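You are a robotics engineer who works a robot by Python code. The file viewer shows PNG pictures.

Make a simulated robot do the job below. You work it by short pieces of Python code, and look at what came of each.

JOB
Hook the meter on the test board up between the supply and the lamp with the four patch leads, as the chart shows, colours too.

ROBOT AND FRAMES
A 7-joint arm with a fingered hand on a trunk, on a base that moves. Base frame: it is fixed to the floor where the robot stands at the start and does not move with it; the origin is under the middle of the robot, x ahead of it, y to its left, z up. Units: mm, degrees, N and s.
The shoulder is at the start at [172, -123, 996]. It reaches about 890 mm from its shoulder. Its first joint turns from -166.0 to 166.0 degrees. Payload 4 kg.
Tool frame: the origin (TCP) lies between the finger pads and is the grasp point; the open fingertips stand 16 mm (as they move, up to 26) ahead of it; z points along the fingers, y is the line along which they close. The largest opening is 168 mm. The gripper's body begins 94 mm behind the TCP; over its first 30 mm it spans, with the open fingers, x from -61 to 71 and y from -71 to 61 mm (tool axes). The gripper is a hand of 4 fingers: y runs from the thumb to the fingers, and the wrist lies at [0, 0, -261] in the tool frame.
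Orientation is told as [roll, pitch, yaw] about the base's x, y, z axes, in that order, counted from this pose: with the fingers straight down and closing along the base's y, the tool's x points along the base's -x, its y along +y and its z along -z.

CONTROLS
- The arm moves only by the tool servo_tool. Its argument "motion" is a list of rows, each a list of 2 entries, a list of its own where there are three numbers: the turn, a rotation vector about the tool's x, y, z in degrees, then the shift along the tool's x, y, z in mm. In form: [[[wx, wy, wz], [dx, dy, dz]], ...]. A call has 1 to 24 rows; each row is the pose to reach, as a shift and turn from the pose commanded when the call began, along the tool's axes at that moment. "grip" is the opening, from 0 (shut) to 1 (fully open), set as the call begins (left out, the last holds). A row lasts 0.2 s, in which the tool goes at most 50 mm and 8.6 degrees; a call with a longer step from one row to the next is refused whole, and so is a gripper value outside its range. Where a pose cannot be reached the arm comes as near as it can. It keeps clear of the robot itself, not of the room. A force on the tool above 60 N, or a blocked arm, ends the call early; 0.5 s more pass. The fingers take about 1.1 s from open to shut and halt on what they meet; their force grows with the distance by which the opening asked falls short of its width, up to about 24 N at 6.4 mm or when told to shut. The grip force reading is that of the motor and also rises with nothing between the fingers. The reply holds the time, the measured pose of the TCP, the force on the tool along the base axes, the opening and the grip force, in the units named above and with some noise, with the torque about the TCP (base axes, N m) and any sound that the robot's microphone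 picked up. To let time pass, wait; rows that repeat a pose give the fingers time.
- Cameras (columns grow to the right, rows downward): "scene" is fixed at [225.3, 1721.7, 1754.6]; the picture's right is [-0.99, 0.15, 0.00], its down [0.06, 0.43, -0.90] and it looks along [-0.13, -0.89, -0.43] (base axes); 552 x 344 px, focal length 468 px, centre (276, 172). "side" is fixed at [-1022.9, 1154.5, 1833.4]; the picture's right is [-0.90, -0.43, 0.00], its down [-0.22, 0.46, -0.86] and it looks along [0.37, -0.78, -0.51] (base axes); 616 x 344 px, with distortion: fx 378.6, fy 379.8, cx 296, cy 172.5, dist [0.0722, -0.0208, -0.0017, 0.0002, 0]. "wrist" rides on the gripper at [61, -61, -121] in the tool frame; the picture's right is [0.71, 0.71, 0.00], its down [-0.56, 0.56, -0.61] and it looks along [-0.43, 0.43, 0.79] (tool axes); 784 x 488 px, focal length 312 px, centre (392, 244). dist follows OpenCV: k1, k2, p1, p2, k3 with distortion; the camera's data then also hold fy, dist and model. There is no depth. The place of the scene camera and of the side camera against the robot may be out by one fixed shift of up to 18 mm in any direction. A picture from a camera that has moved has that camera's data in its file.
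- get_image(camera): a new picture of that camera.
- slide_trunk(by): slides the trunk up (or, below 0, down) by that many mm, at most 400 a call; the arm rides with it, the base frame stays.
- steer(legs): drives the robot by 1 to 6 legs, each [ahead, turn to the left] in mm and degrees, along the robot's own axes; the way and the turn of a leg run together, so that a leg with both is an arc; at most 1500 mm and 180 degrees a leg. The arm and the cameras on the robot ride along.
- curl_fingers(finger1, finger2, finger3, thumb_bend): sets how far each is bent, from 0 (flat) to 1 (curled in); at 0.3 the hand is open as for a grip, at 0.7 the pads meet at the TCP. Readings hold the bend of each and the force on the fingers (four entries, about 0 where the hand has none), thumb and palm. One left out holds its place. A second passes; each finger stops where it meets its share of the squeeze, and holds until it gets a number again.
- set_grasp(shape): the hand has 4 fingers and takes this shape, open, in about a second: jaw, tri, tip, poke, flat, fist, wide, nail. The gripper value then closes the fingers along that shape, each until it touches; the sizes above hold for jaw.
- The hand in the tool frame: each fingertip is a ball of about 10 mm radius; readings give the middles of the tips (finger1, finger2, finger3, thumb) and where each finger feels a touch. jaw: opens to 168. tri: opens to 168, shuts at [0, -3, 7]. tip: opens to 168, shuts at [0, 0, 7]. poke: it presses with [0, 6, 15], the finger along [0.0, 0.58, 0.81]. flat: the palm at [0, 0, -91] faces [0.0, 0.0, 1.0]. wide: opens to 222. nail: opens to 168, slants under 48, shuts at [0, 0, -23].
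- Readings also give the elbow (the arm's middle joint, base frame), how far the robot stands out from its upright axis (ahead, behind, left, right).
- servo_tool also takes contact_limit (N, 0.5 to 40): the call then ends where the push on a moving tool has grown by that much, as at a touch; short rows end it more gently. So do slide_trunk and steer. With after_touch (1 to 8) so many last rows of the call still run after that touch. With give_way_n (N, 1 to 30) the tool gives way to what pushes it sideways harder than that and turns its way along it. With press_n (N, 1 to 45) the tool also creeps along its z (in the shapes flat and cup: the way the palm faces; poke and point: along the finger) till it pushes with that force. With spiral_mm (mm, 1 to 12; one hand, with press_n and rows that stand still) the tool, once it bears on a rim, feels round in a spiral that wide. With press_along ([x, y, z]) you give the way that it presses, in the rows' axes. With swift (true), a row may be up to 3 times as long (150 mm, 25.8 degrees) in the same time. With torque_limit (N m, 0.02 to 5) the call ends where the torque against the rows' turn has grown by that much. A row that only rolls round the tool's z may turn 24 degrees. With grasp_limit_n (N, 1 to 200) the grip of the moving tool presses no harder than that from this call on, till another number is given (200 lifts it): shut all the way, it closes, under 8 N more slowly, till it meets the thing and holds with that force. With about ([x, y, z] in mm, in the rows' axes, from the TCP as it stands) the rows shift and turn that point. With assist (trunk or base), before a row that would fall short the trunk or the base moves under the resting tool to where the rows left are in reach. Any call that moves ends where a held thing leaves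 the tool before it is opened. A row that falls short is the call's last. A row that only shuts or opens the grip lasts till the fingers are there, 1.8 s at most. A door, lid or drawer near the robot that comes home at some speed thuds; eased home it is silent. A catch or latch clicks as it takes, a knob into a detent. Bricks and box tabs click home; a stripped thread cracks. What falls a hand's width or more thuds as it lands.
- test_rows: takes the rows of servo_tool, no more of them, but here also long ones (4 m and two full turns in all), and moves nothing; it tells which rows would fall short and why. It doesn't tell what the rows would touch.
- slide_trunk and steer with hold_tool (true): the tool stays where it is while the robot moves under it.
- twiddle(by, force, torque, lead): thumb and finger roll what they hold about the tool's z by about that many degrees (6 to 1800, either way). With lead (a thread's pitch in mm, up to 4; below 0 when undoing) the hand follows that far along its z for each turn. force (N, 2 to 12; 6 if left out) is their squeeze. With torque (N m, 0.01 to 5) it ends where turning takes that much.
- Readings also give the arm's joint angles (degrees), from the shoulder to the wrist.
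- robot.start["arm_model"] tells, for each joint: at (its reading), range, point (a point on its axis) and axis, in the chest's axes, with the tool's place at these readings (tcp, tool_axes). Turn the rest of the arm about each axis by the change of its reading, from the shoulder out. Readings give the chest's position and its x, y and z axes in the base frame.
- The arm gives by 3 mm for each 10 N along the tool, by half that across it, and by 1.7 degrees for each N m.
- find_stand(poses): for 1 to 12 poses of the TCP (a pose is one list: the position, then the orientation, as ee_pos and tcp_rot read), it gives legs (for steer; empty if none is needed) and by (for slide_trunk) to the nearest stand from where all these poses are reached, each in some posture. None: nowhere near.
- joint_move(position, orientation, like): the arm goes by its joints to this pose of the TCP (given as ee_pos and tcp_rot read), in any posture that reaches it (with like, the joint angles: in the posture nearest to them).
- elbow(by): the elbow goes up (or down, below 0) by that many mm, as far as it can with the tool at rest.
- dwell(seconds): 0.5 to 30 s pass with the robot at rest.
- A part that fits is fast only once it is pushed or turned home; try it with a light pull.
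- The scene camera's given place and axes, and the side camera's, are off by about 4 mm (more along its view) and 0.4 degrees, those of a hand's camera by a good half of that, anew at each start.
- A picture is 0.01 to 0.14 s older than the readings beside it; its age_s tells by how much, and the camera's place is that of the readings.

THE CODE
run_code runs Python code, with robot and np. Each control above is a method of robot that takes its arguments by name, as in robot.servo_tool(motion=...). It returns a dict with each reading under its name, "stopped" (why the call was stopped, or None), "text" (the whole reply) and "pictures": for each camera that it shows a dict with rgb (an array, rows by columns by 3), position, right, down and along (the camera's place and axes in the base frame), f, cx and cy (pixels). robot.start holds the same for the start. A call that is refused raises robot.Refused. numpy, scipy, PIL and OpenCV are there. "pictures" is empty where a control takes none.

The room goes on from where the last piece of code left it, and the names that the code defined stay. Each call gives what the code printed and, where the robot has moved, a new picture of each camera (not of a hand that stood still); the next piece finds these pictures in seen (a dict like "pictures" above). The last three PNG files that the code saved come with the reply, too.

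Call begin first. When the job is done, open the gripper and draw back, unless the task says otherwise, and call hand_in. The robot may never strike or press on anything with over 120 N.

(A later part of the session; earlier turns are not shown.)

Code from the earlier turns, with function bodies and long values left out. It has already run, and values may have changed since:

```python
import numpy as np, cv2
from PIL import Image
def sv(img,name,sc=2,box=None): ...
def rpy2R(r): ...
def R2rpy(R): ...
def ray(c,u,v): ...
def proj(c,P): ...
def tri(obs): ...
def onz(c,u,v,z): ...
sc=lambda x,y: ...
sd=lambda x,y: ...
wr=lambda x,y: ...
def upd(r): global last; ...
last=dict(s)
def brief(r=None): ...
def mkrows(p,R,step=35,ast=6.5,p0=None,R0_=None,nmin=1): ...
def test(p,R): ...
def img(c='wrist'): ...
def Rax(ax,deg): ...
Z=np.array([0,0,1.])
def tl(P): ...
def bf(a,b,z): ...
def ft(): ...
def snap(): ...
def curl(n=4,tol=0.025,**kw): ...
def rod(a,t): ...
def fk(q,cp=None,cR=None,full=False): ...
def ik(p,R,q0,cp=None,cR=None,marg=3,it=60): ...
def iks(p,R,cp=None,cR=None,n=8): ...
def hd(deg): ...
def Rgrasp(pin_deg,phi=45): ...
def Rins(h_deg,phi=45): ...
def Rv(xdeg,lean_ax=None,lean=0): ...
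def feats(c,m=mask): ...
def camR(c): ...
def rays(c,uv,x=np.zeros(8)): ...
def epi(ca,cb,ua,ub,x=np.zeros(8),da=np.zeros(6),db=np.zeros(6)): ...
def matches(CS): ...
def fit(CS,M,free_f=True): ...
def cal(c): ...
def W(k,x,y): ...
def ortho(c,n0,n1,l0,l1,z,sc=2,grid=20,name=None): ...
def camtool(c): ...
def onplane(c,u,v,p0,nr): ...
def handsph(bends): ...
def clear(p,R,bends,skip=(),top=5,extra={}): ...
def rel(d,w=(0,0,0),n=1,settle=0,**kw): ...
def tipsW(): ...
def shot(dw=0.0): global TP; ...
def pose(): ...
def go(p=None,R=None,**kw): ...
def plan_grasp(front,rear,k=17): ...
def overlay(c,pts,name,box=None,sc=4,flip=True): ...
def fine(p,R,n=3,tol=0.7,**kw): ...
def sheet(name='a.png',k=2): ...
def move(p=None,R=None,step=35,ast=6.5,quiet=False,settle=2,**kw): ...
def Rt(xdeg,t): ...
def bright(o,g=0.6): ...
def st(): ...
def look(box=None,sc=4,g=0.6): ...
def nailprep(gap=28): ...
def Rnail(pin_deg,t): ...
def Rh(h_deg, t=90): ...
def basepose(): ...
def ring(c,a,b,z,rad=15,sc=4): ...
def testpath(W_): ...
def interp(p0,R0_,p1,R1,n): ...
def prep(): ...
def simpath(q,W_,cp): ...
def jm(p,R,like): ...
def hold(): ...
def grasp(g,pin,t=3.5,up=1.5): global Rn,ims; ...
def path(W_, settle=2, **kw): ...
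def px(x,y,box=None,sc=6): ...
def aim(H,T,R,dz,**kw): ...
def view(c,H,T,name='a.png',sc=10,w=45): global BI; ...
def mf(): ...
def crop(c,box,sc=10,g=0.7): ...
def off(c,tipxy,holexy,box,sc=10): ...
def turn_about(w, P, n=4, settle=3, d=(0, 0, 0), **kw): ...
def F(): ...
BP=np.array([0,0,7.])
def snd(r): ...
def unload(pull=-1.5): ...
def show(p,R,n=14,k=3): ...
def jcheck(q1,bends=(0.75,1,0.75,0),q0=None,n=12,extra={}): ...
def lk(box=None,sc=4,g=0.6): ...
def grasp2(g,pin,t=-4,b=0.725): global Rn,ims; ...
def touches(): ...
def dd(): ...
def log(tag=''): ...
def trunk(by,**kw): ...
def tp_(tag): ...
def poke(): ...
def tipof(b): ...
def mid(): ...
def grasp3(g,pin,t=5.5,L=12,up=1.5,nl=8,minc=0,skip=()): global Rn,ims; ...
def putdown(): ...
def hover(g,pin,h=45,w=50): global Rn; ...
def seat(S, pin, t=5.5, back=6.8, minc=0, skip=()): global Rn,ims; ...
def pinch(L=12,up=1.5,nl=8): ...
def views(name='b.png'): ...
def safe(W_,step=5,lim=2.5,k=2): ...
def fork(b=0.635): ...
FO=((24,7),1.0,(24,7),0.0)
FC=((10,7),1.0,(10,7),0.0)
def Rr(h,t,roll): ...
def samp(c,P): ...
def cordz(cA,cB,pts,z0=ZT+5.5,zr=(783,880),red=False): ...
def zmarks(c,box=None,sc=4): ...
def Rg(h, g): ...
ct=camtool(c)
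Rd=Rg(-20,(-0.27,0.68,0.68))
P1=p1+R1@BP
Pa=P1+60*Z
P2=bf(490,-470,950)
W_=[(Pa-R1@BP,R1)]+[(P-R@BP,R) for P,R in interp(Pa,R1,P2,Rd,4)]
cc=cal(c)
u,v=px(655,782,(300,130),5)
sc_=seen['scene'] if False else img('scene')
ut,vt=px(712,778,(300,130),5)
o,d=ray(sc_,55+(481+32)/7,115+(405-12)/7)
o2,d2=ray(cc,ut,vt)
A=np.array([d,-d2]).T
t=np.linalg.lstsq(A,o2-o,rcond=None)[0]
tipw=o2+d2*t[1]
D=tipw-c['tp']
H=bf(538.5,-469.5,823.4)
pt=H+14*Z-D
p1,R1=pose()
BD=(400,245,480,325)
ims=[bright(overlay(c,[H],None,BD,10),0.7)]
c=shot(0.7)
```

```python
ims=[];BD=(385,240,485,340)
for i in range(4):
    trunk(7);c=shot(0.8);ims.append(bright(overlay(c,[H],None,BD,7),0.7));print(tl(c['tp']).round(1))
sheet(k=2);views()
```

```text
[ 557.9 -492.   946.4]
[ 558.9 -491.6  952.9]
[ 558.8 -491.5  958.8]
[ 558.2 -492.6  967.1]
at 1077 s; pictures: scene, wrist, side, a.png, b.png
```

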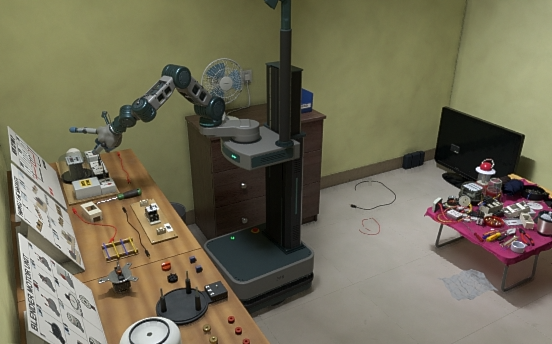

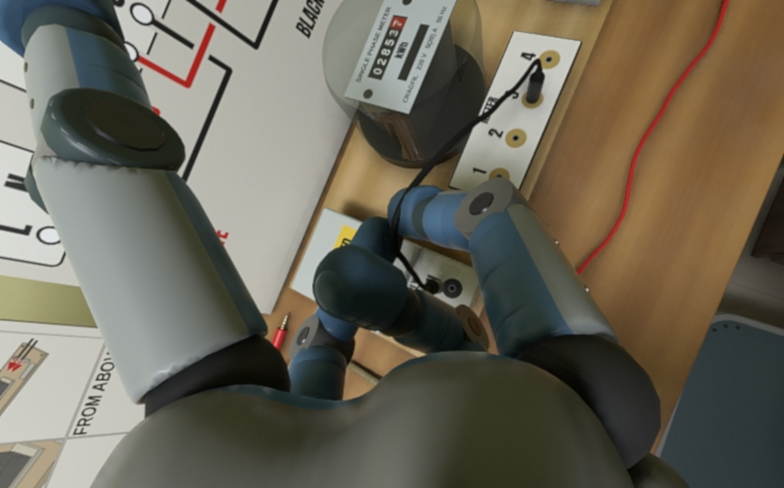

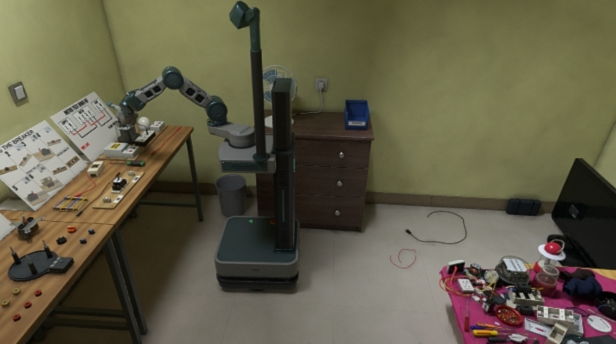

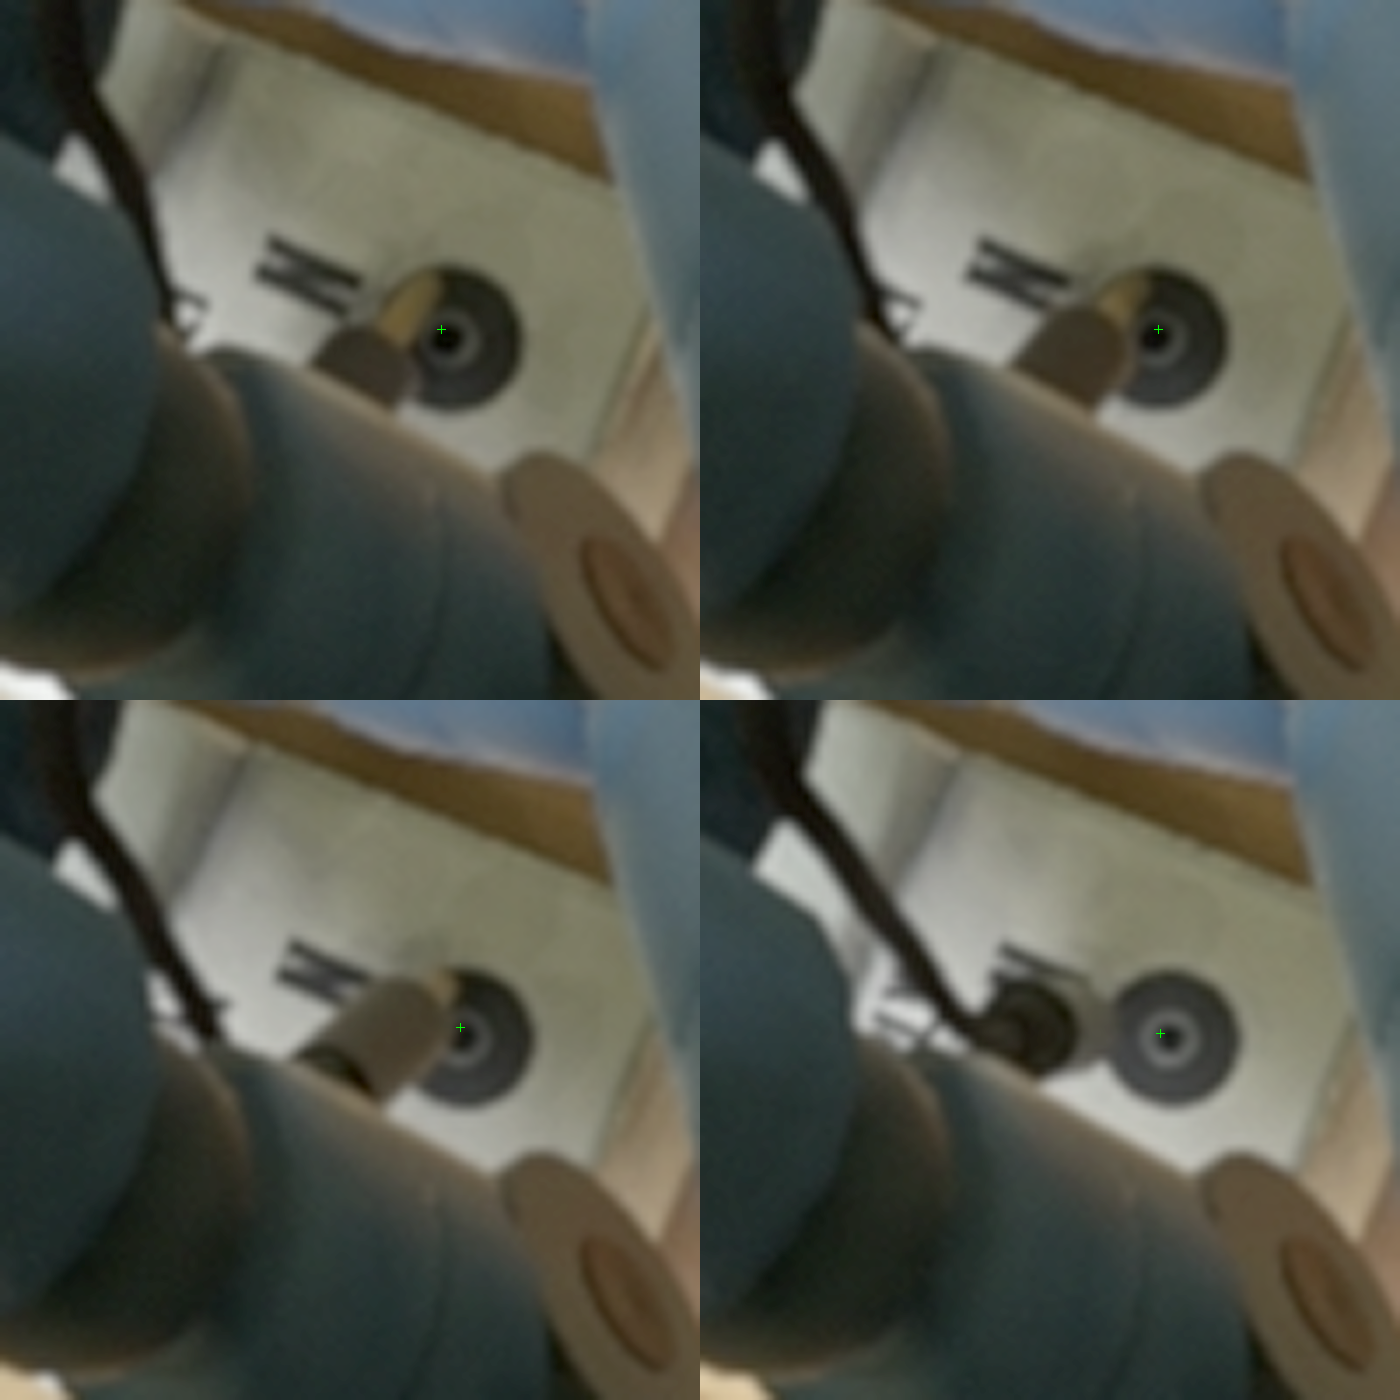

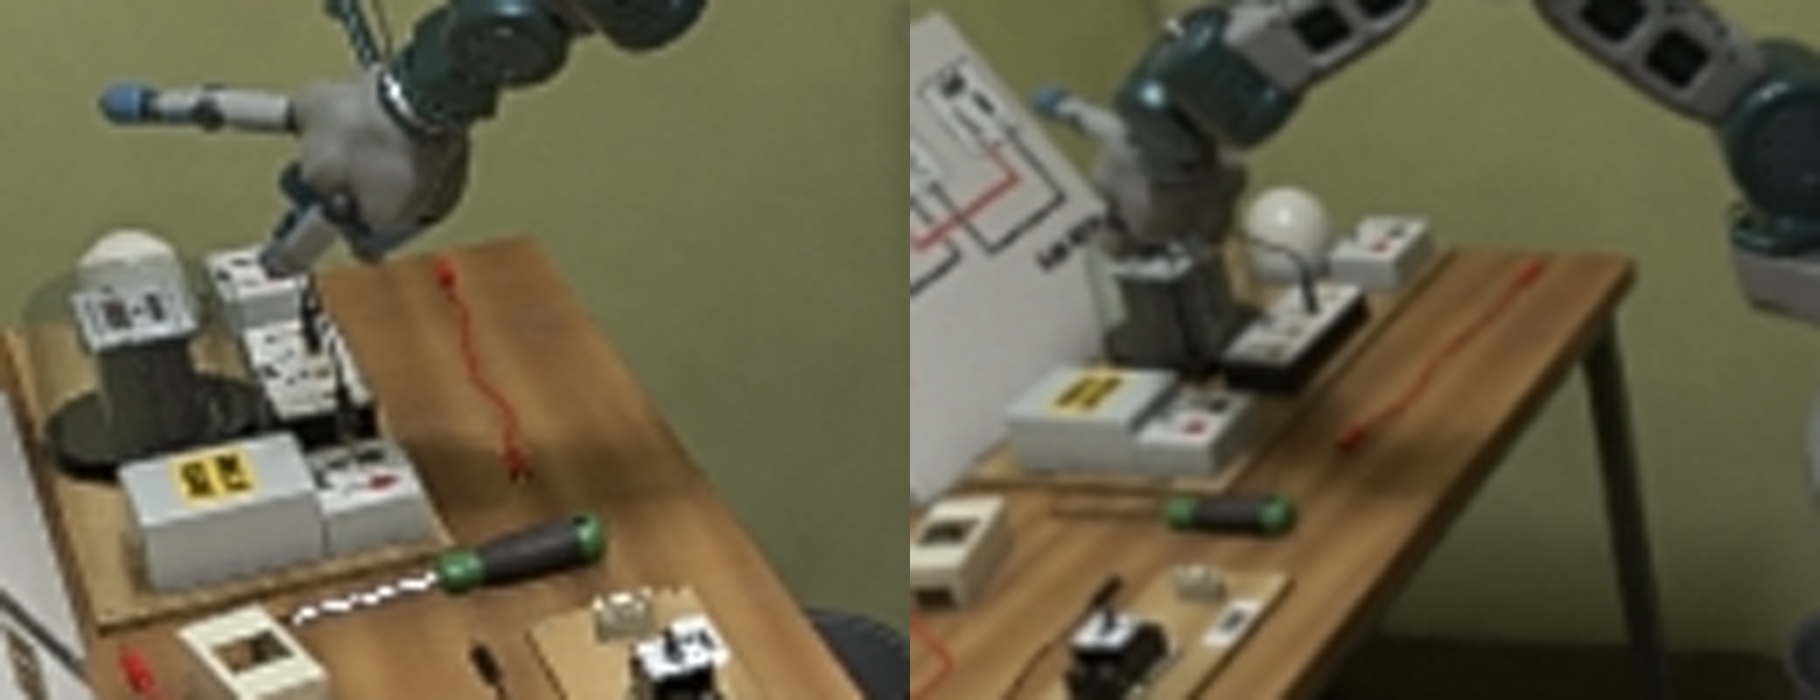

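```python
def hang(c,sh,hole,box,sc,zt=826):
    cc=cal(c);a=onz(cc,*px(*sh,box,sc),zt+47.5);b=onz(cc,*px(*hole,box,sc),823.4);d=b-a;d[2]=0
    print('plug',tl(a).round(1),'hole',tl(b).round(1),'d',tl(d).round(1));return d
print(tl(onz(cal(c),*px(372,325,BD,7),843)).round(1))
d=hang(c,(332,328),(470,337),BD,7)
rel(d+2*Z,n=4,settle=3);c=shot(1.5);print(tl(c['tp']).round(1))
BD=(410,260,470,320)
ims=[bright(overlay(c,[H],None,BD,14),0.7)];c=shot(0.7);ims.append(bright(overlay(c,[H],None,BD,14),0.7));sheet(k=2)
```

```text
[ 546.7 -467.3  843. ]
plug [ 546.4 -467.4  873.5] hole [ 537.2 -469.5  823.4] d [-9.2 -2.1  0. ]
[ 547.2 -492.7  970.3]
at 1080 s; pictures: scene, wrist, side, a.png
```

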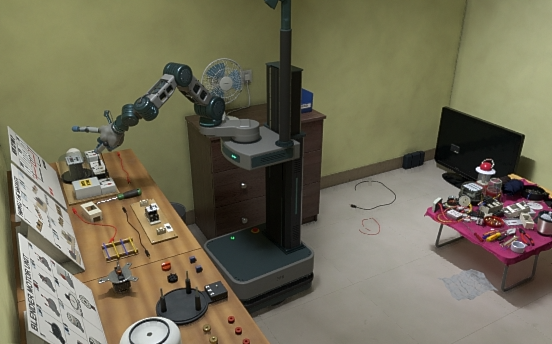

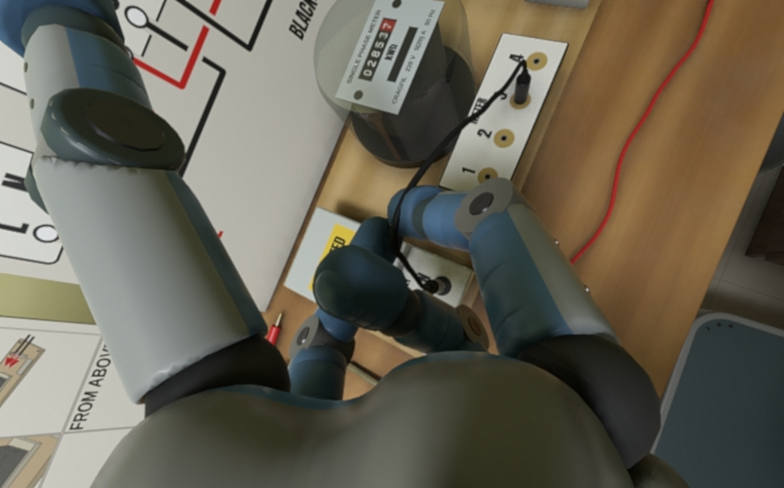

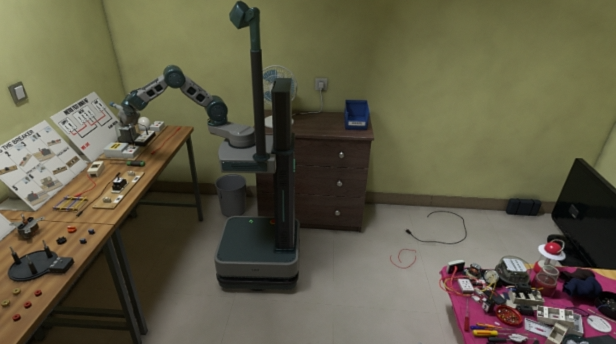

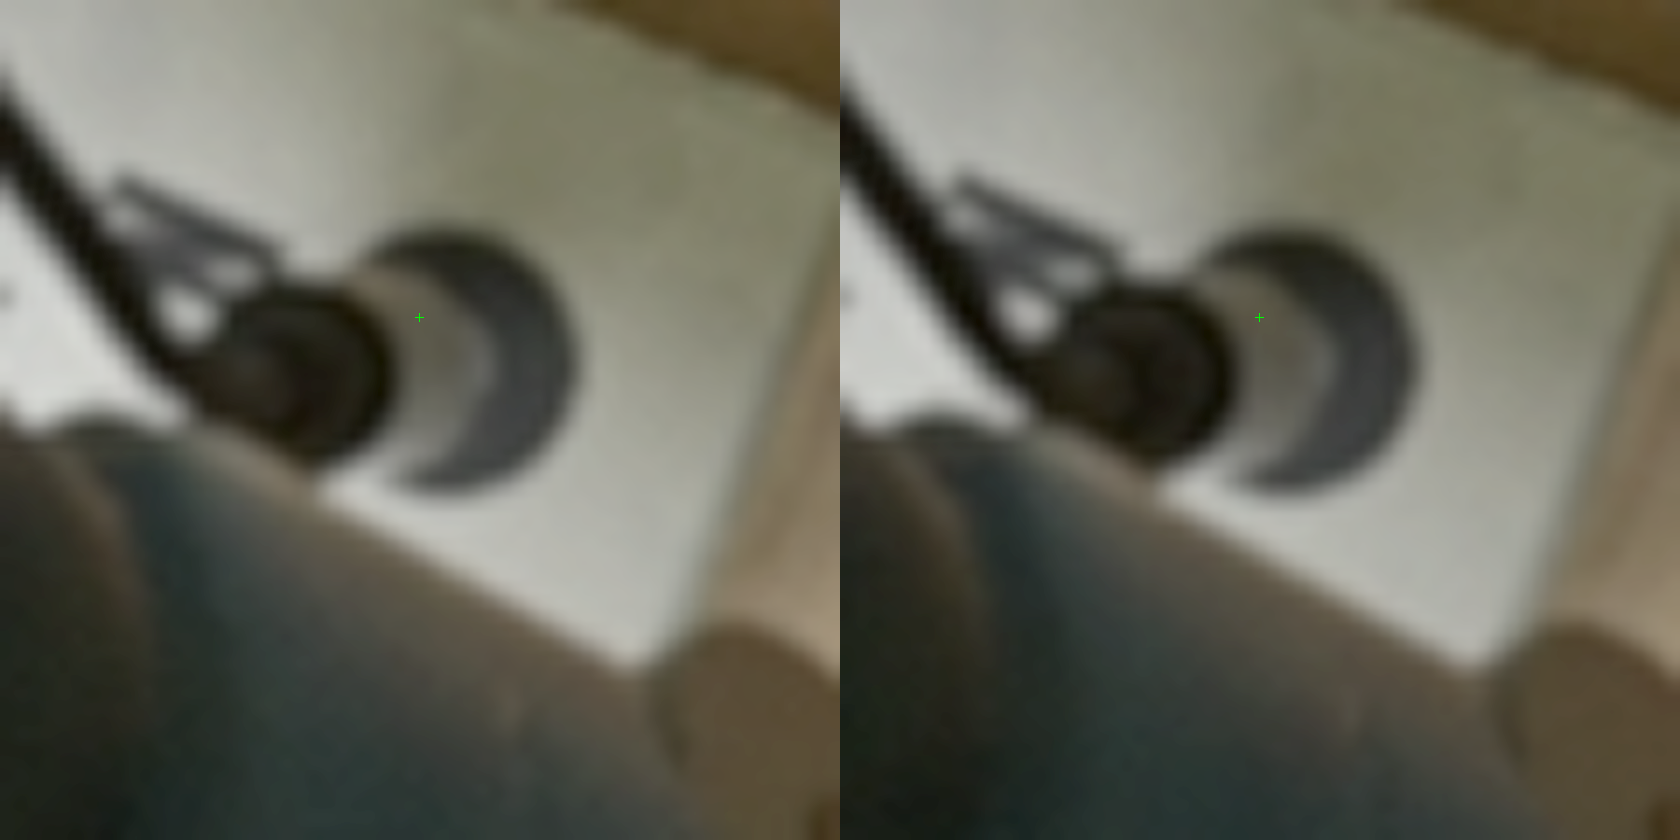

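```python
d=hang(c,(305,372),(445,362),BD,14,zt=829)
ims=[]
for i in range(4):
    trunk(-3.5);c=shot(0.6);ims.append(bright(overlay(c,[H],None,BD,11),0.7));print(tl(c['tp']).round(1))
sheet(k=2)
```

```text
plug [ 535.9 -467.4  876.5] hole [ 535.8 -467.4  823.4] d [-0.1 -0.   0. ]
[ 547.1 -493.7  965.4]
[ 548.4 -492.9  962.4]
[ 547.6 -493.4  959.8]
[ 547.7 -494.7  954.5]
at 1086 s; pictures: scene, wrist, side, a.png
```

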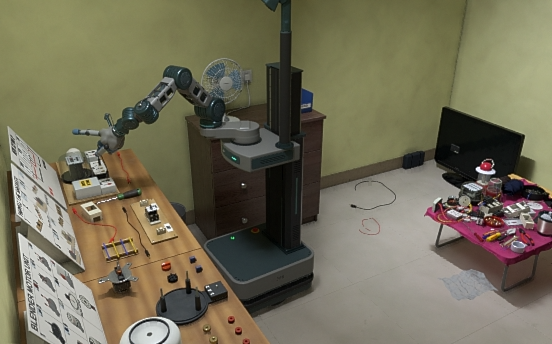

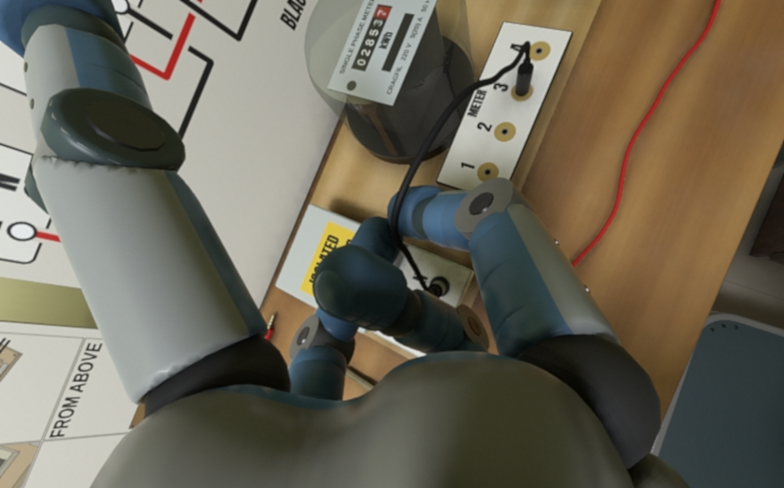

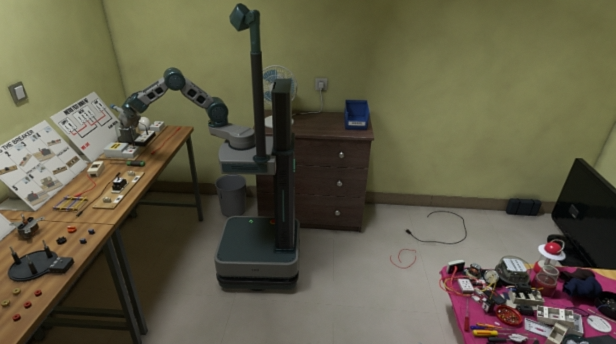

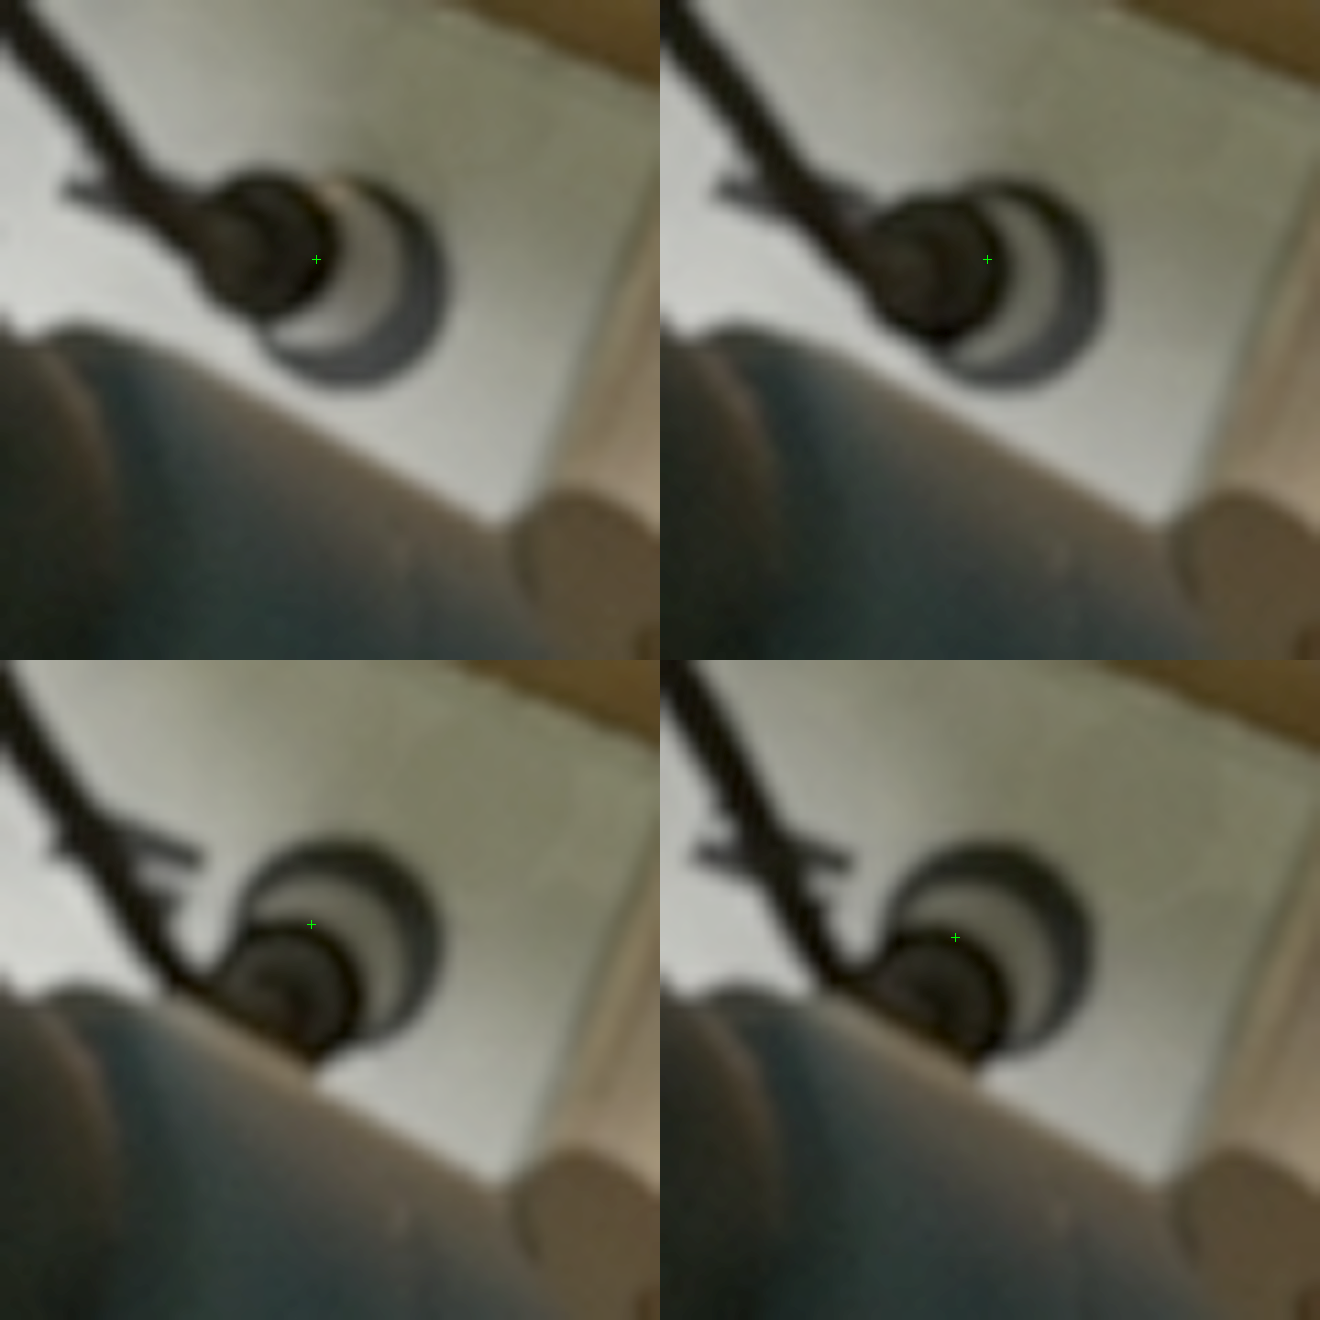

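```python
ims=[]
trunk(-8);c=shot(0.5);ims.append(crop(c,(370,200,500,330),5,0.7))
upd(robot.curl_fingers(finger1=0.62,finger3=0.62));c=shot(0.6);ims.append(crop(c,(370,200,500,330),5,0.7))
R=pose()[1]
rel(-25*R[:,2],n=6,settle=2);c=shot(0.5);ims.append(crop(c,(370,200,500,330),5,0.7))
sheet(k=3);views()
```

```text
at 1091 s; pictures: scene, wrist, side, a.png, b.png
```

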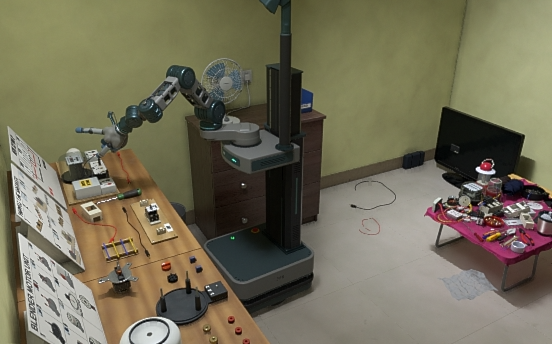

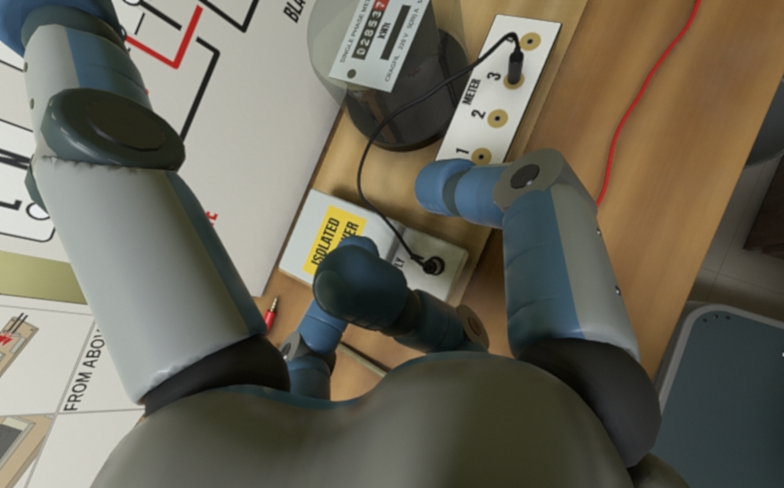

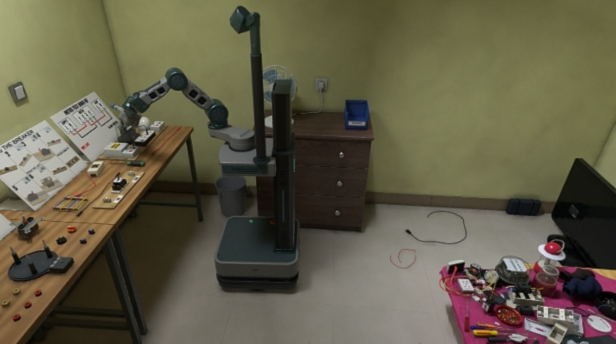

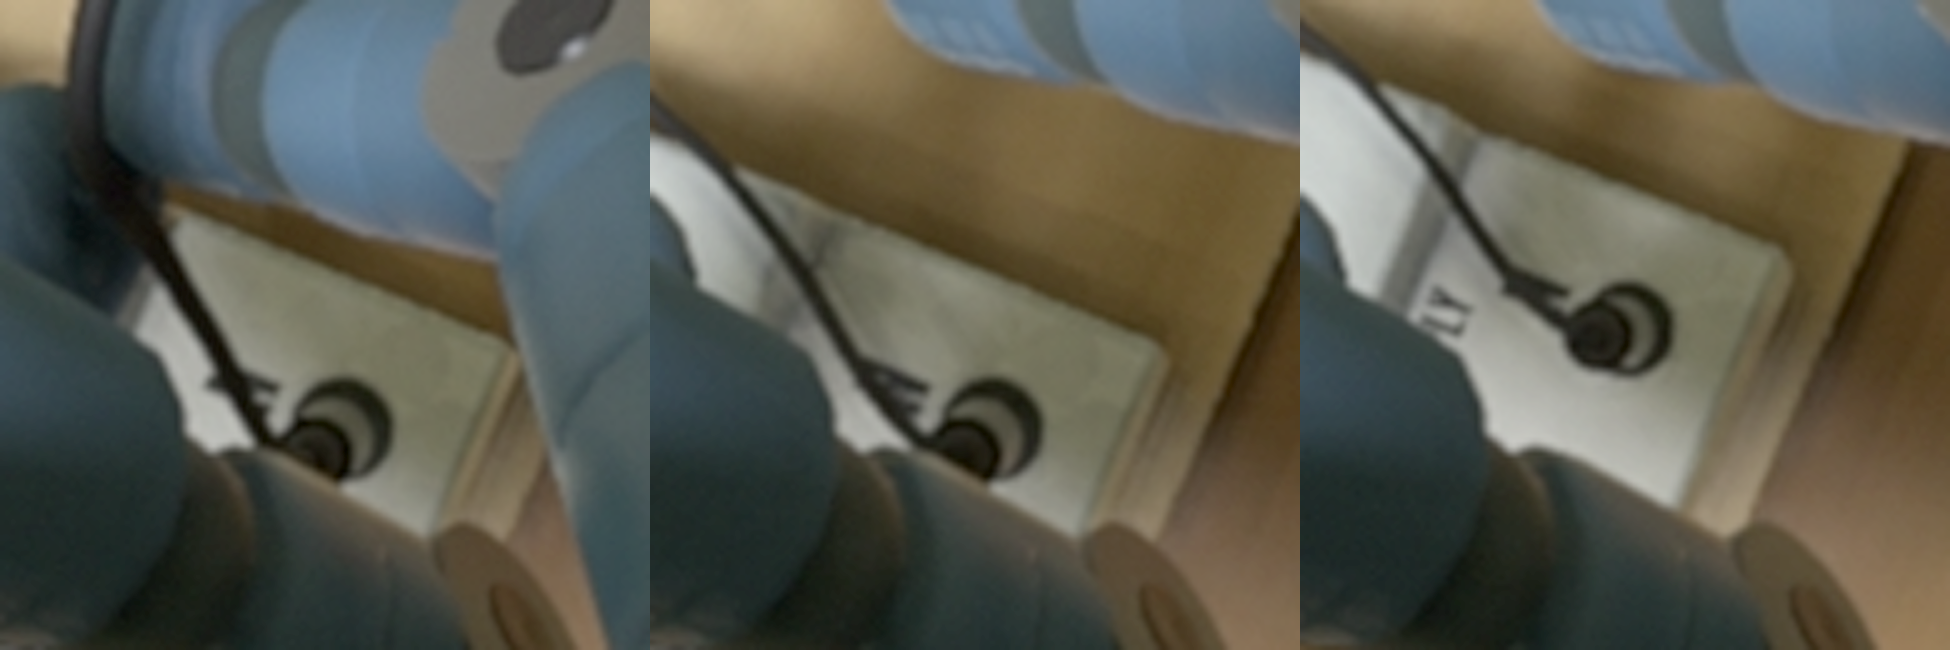

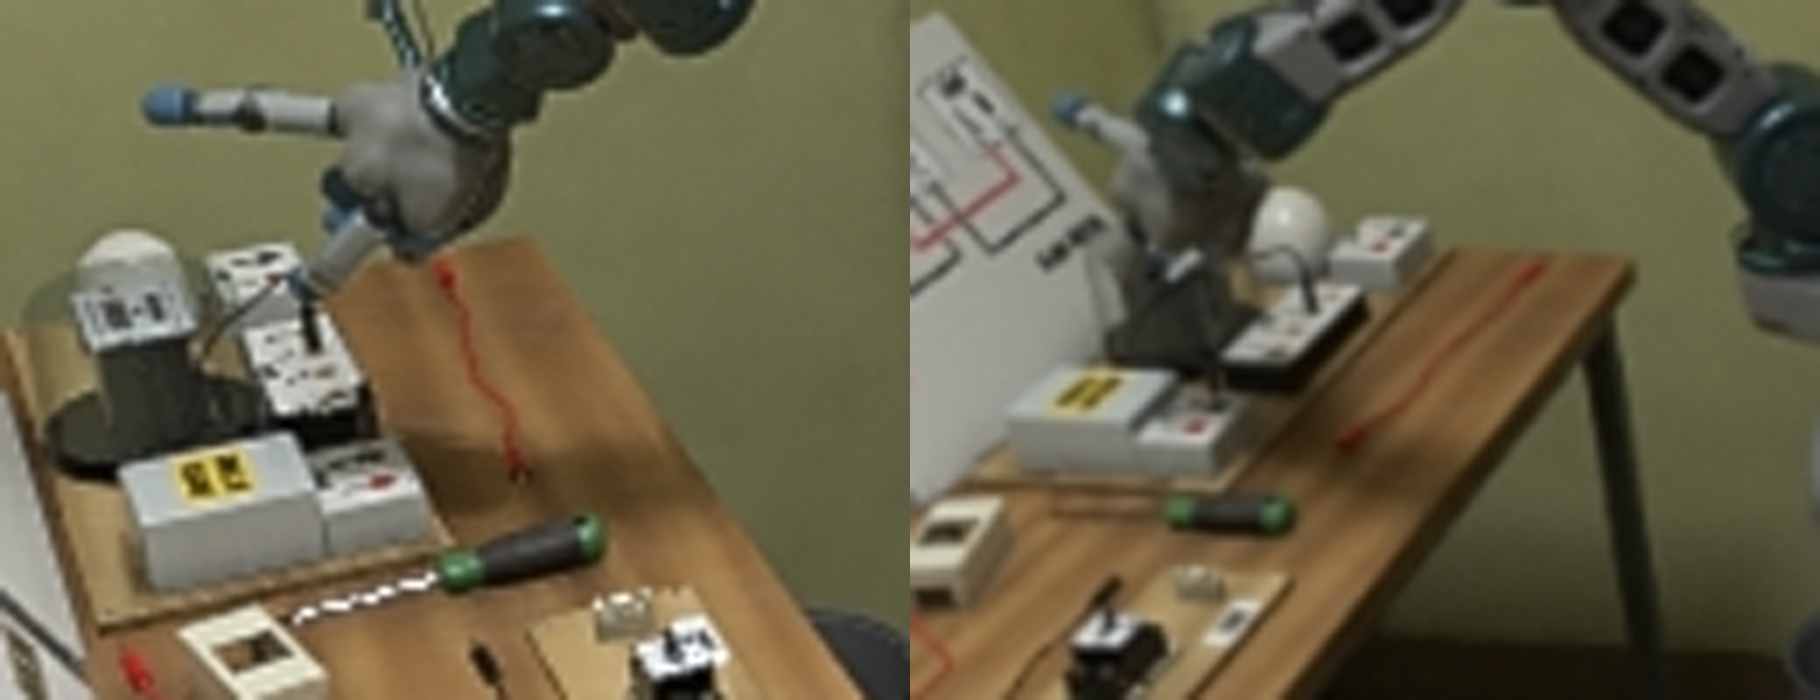

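```python
import inspect
print(last['text'])
c=shot();sv(c['rgb'],'a.png',2);views()
```

```text
clock: 1091.4
ee_pos: [671.4, -253.9, 966.6]
tcp_rot: [-45.2, 15.7, 75.7]
wrist_force: [-0.3, 0.2, 0.8]
mean force: [-0.32, -0.3, -0.44]
ft_torque: [-0.03, -0.01, 0.02]
finger_gap: 115.9
gripper_force: 0.1
shape: fingers
bend: [0.62, 1.0, 0.62, 0.0]
finger forces: [0.0, 0.0, 0.0, 0.0, 0.0, 0.1]
fingertips: [[26.3, 0.5, 5.8], [0.0, -22.6, -51.8], [-25.9, 0.3, 7.4], [-0.7, -126.0, -14.6]]
joint angles: [27.8, -53.9, 34.5, 91.7, 54.6, 27.7, -160.7]
elbow: [308.2, -292.9, 1263.1]
trunk travel left (down, up): [-551.0, 39.0]
robot x, y, heading: [-27.8, -440.9, 23.3]
stands out: [806.0, 255.0, 267.0, 267.0]
chest position: [-24.3, -439.4, 1068.3]
chest axes: [[0.9171, 0.3986, -0.0001], [-0.3986, 0.9171, 0.0], [0.0, 0.0001, 1.0]]
at 1091 s; pictures: a.png, b.png
```

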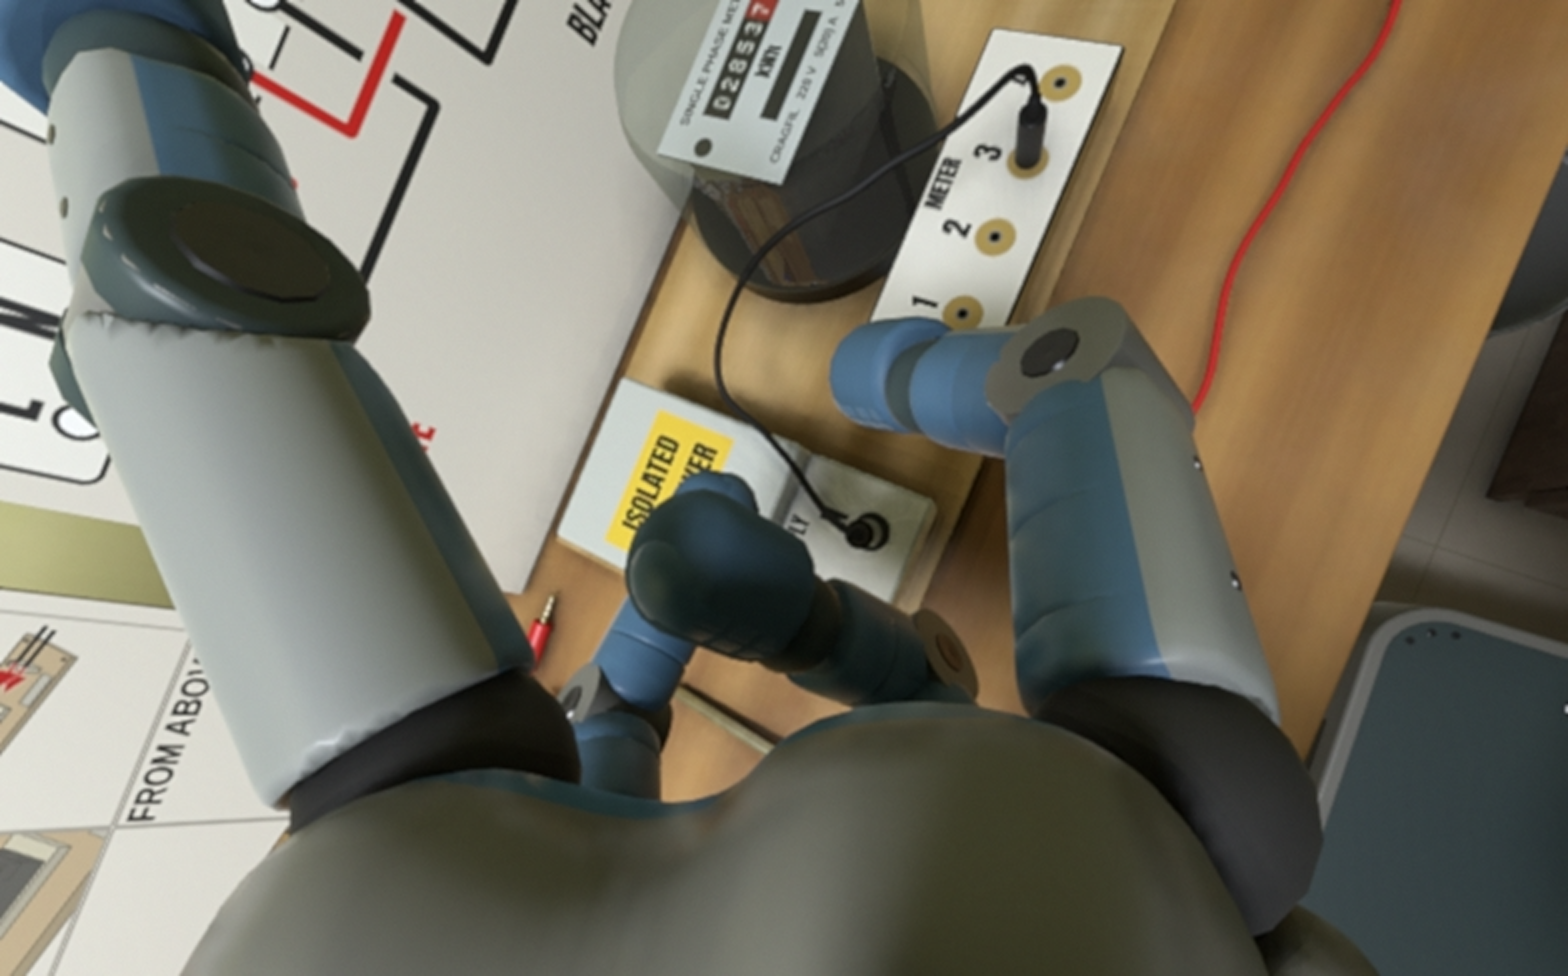

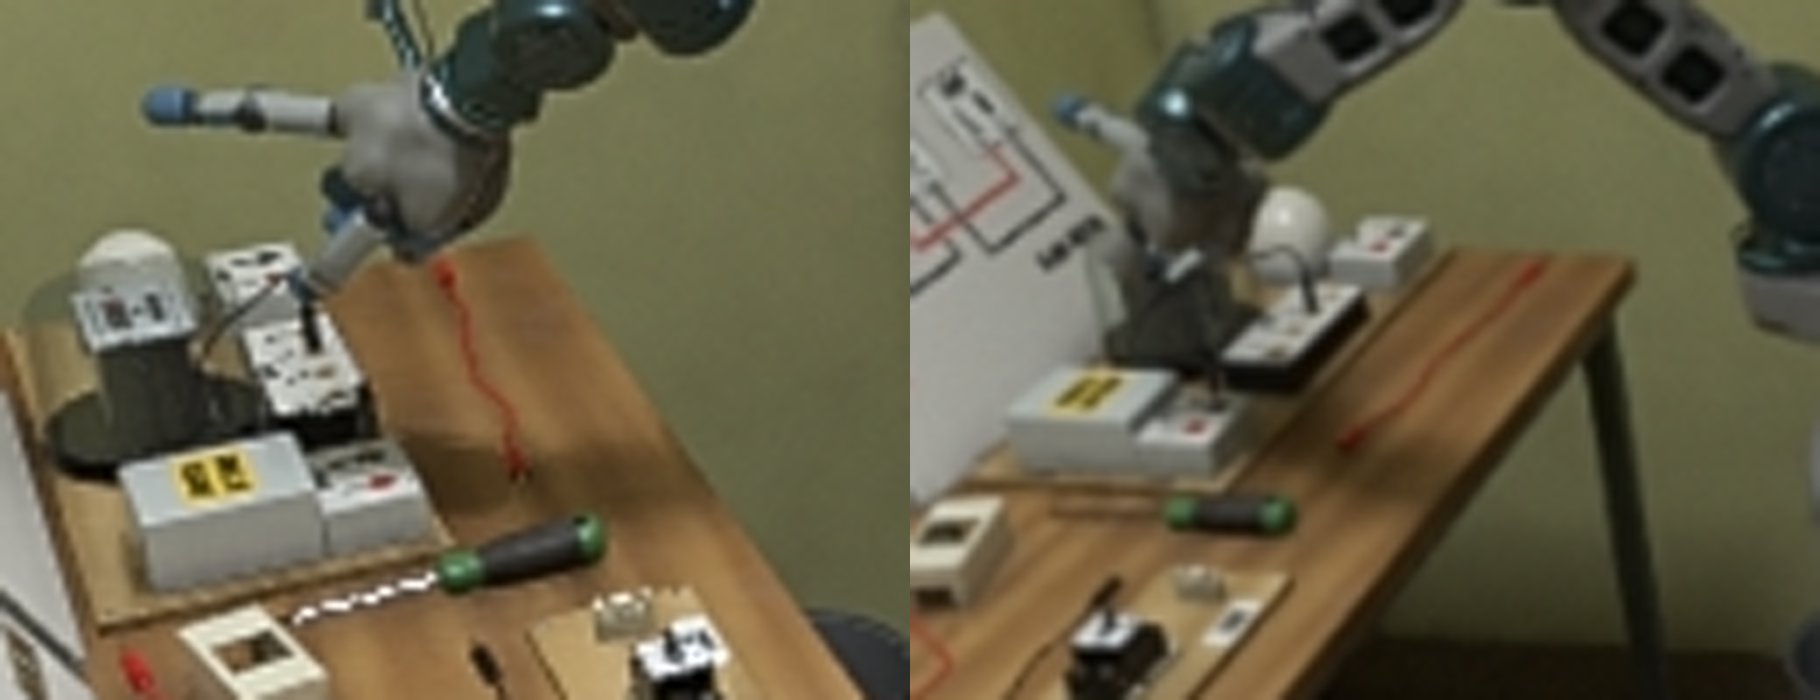

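```python
c0=c
Rp=Rh(0,88)
p0,R0=pose()
W_=[(bf(500,-475,965),R0),(bf(480,-469,940),Rp),(bf(495,-469,873),Rp)]
print(FO,FC)
pp,RR=p0,R0
for p1,R1 in W_:
    print(min(clear(p,R,FO,top=1)[0] for p,R in interp(pp,RR,p1,R1,8)));pp,RR=p1,R1
print(clear(bf(537,-469,858)-Rp@BP,Rp,FC))
print(testpath(W_+[(bf(537,-469,858)-Rp@BP,Rp)]))
box=(400,235,470,295)
Image.fromarray(crop(c,box,14,0.5)).save('a.png')
```

```text
((24, 7), 1.0, (24, 7), 0.0) ((10, 7), 1.0, (10, 7), 0.0)
(101.1, 'sup', 'f3tip')
(99.4, 'supT', 'f2dist1.0')
(35.0, 'table', 'palm')
[(14.3, 'supT', 'f2dist1.0'), (20.3, 'table', 'palm'), (21.2, 'table', 'palm'), (23.1, 'table', 'f2prox'), (24.4, 'board', 'f2dist1.0')]
every row is in reach
at 1091 s; pictures: scene, wrist, side, a.png
```

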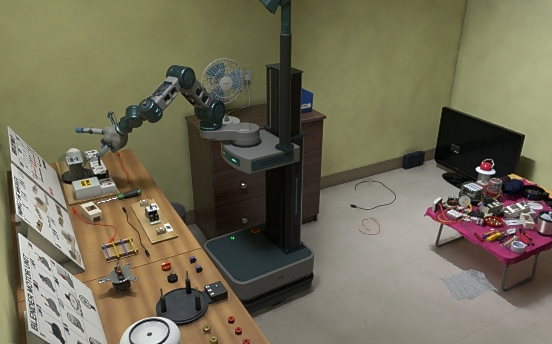

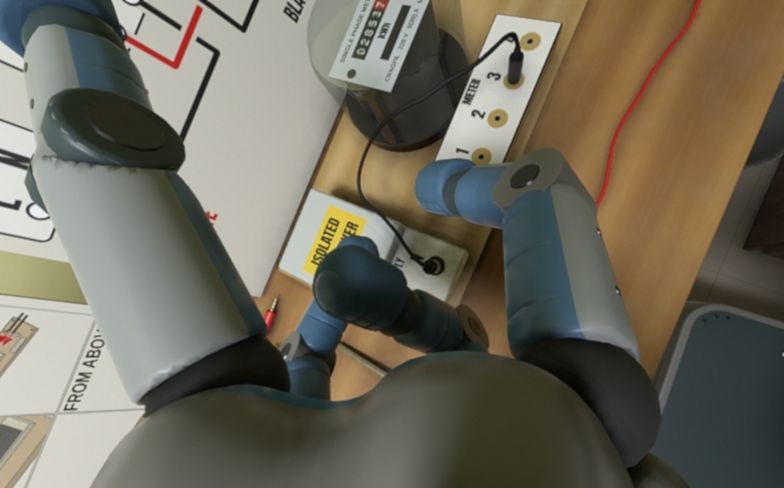

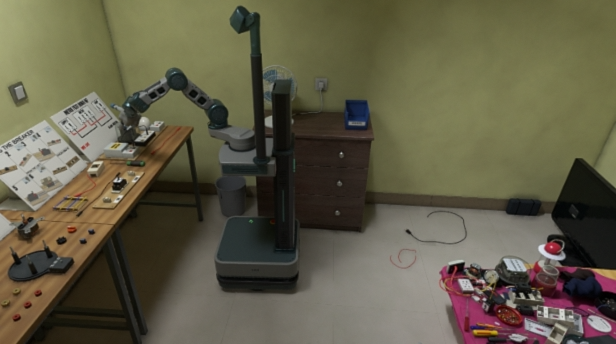

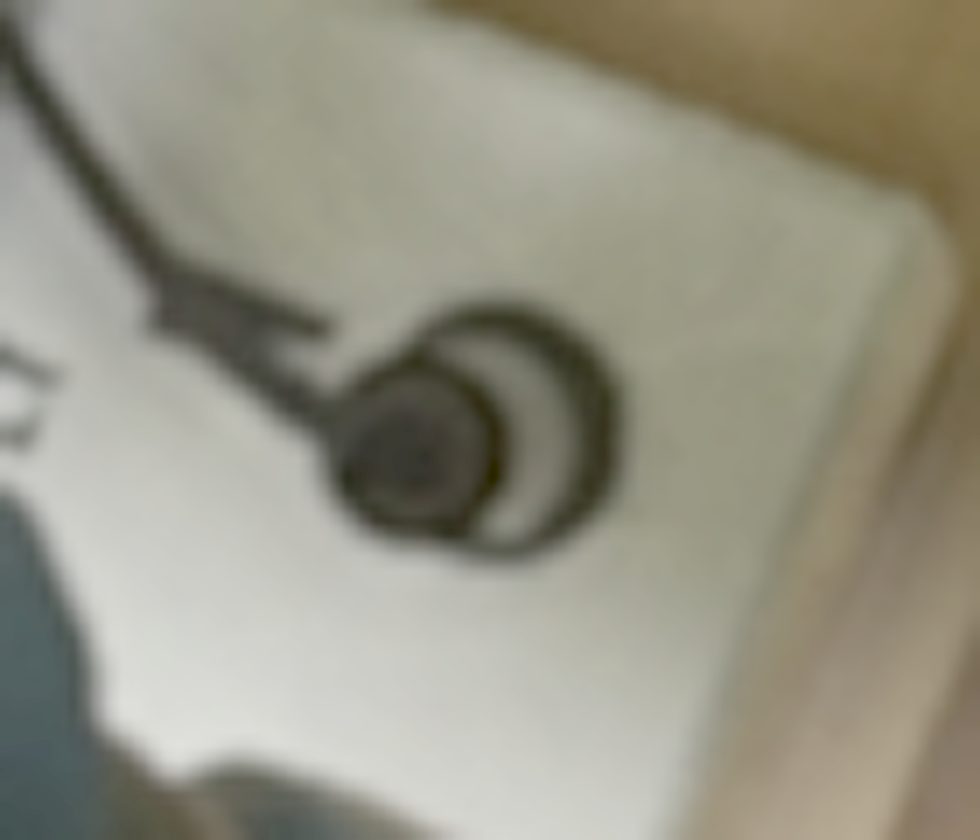

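```python
cc=cal(c0);top=onz(cc,*px(410,455,box,14),867);ring=onz(cc,*px(497,432,box,14),823.4);print(tl(top),tl(ring))
c=path(W_[:2],step=12)
c=path([(bf(500,-469,885),Rp)],step=8)
c=fine(bf(503,-469,871),Rp)
sv(c['rgb'],'a.png',2);ft()
```

```text
[ 531.44 -466.4   867.  ] [ 534.7  -468.89  823.4 ]
at [ 479.35 -470.65  939.41] err [-0.65 -1.65 -0.59] 0.3 q [  74. -102.   54.  120.   76.  -58. -105.] hold 0.0 chest 1048.2
at [ 501.3  -468.31  884.29] err [ 1.3   0.69 -0.71] 0.3 q [  75. -102.   62.  110.   72.  -60. -109.] hold 0.0 chest 1028.9
at [ 503.67 -468.91  870.33] err [ 0.67  0.09 -0.67] F [1.5, -0.6, 0.1] q [  76. -102.   66.  107.   73.  -59. -108.] 
fingers gap 115.9 bend [0.62, 1.0, 0.62, 0.0] tips [[26.3, 0.5, 5.8], [0.0, -22.6, -51.8], [-25.9, 0.3, 7.4], [-0.7, -126.0, -14.6]] gf 0.1 [0.1, 0.0, 0.0, 0.1, 0.1, 0.1]
at 1100 s; pictures: scene, wrist, side, a.png
```

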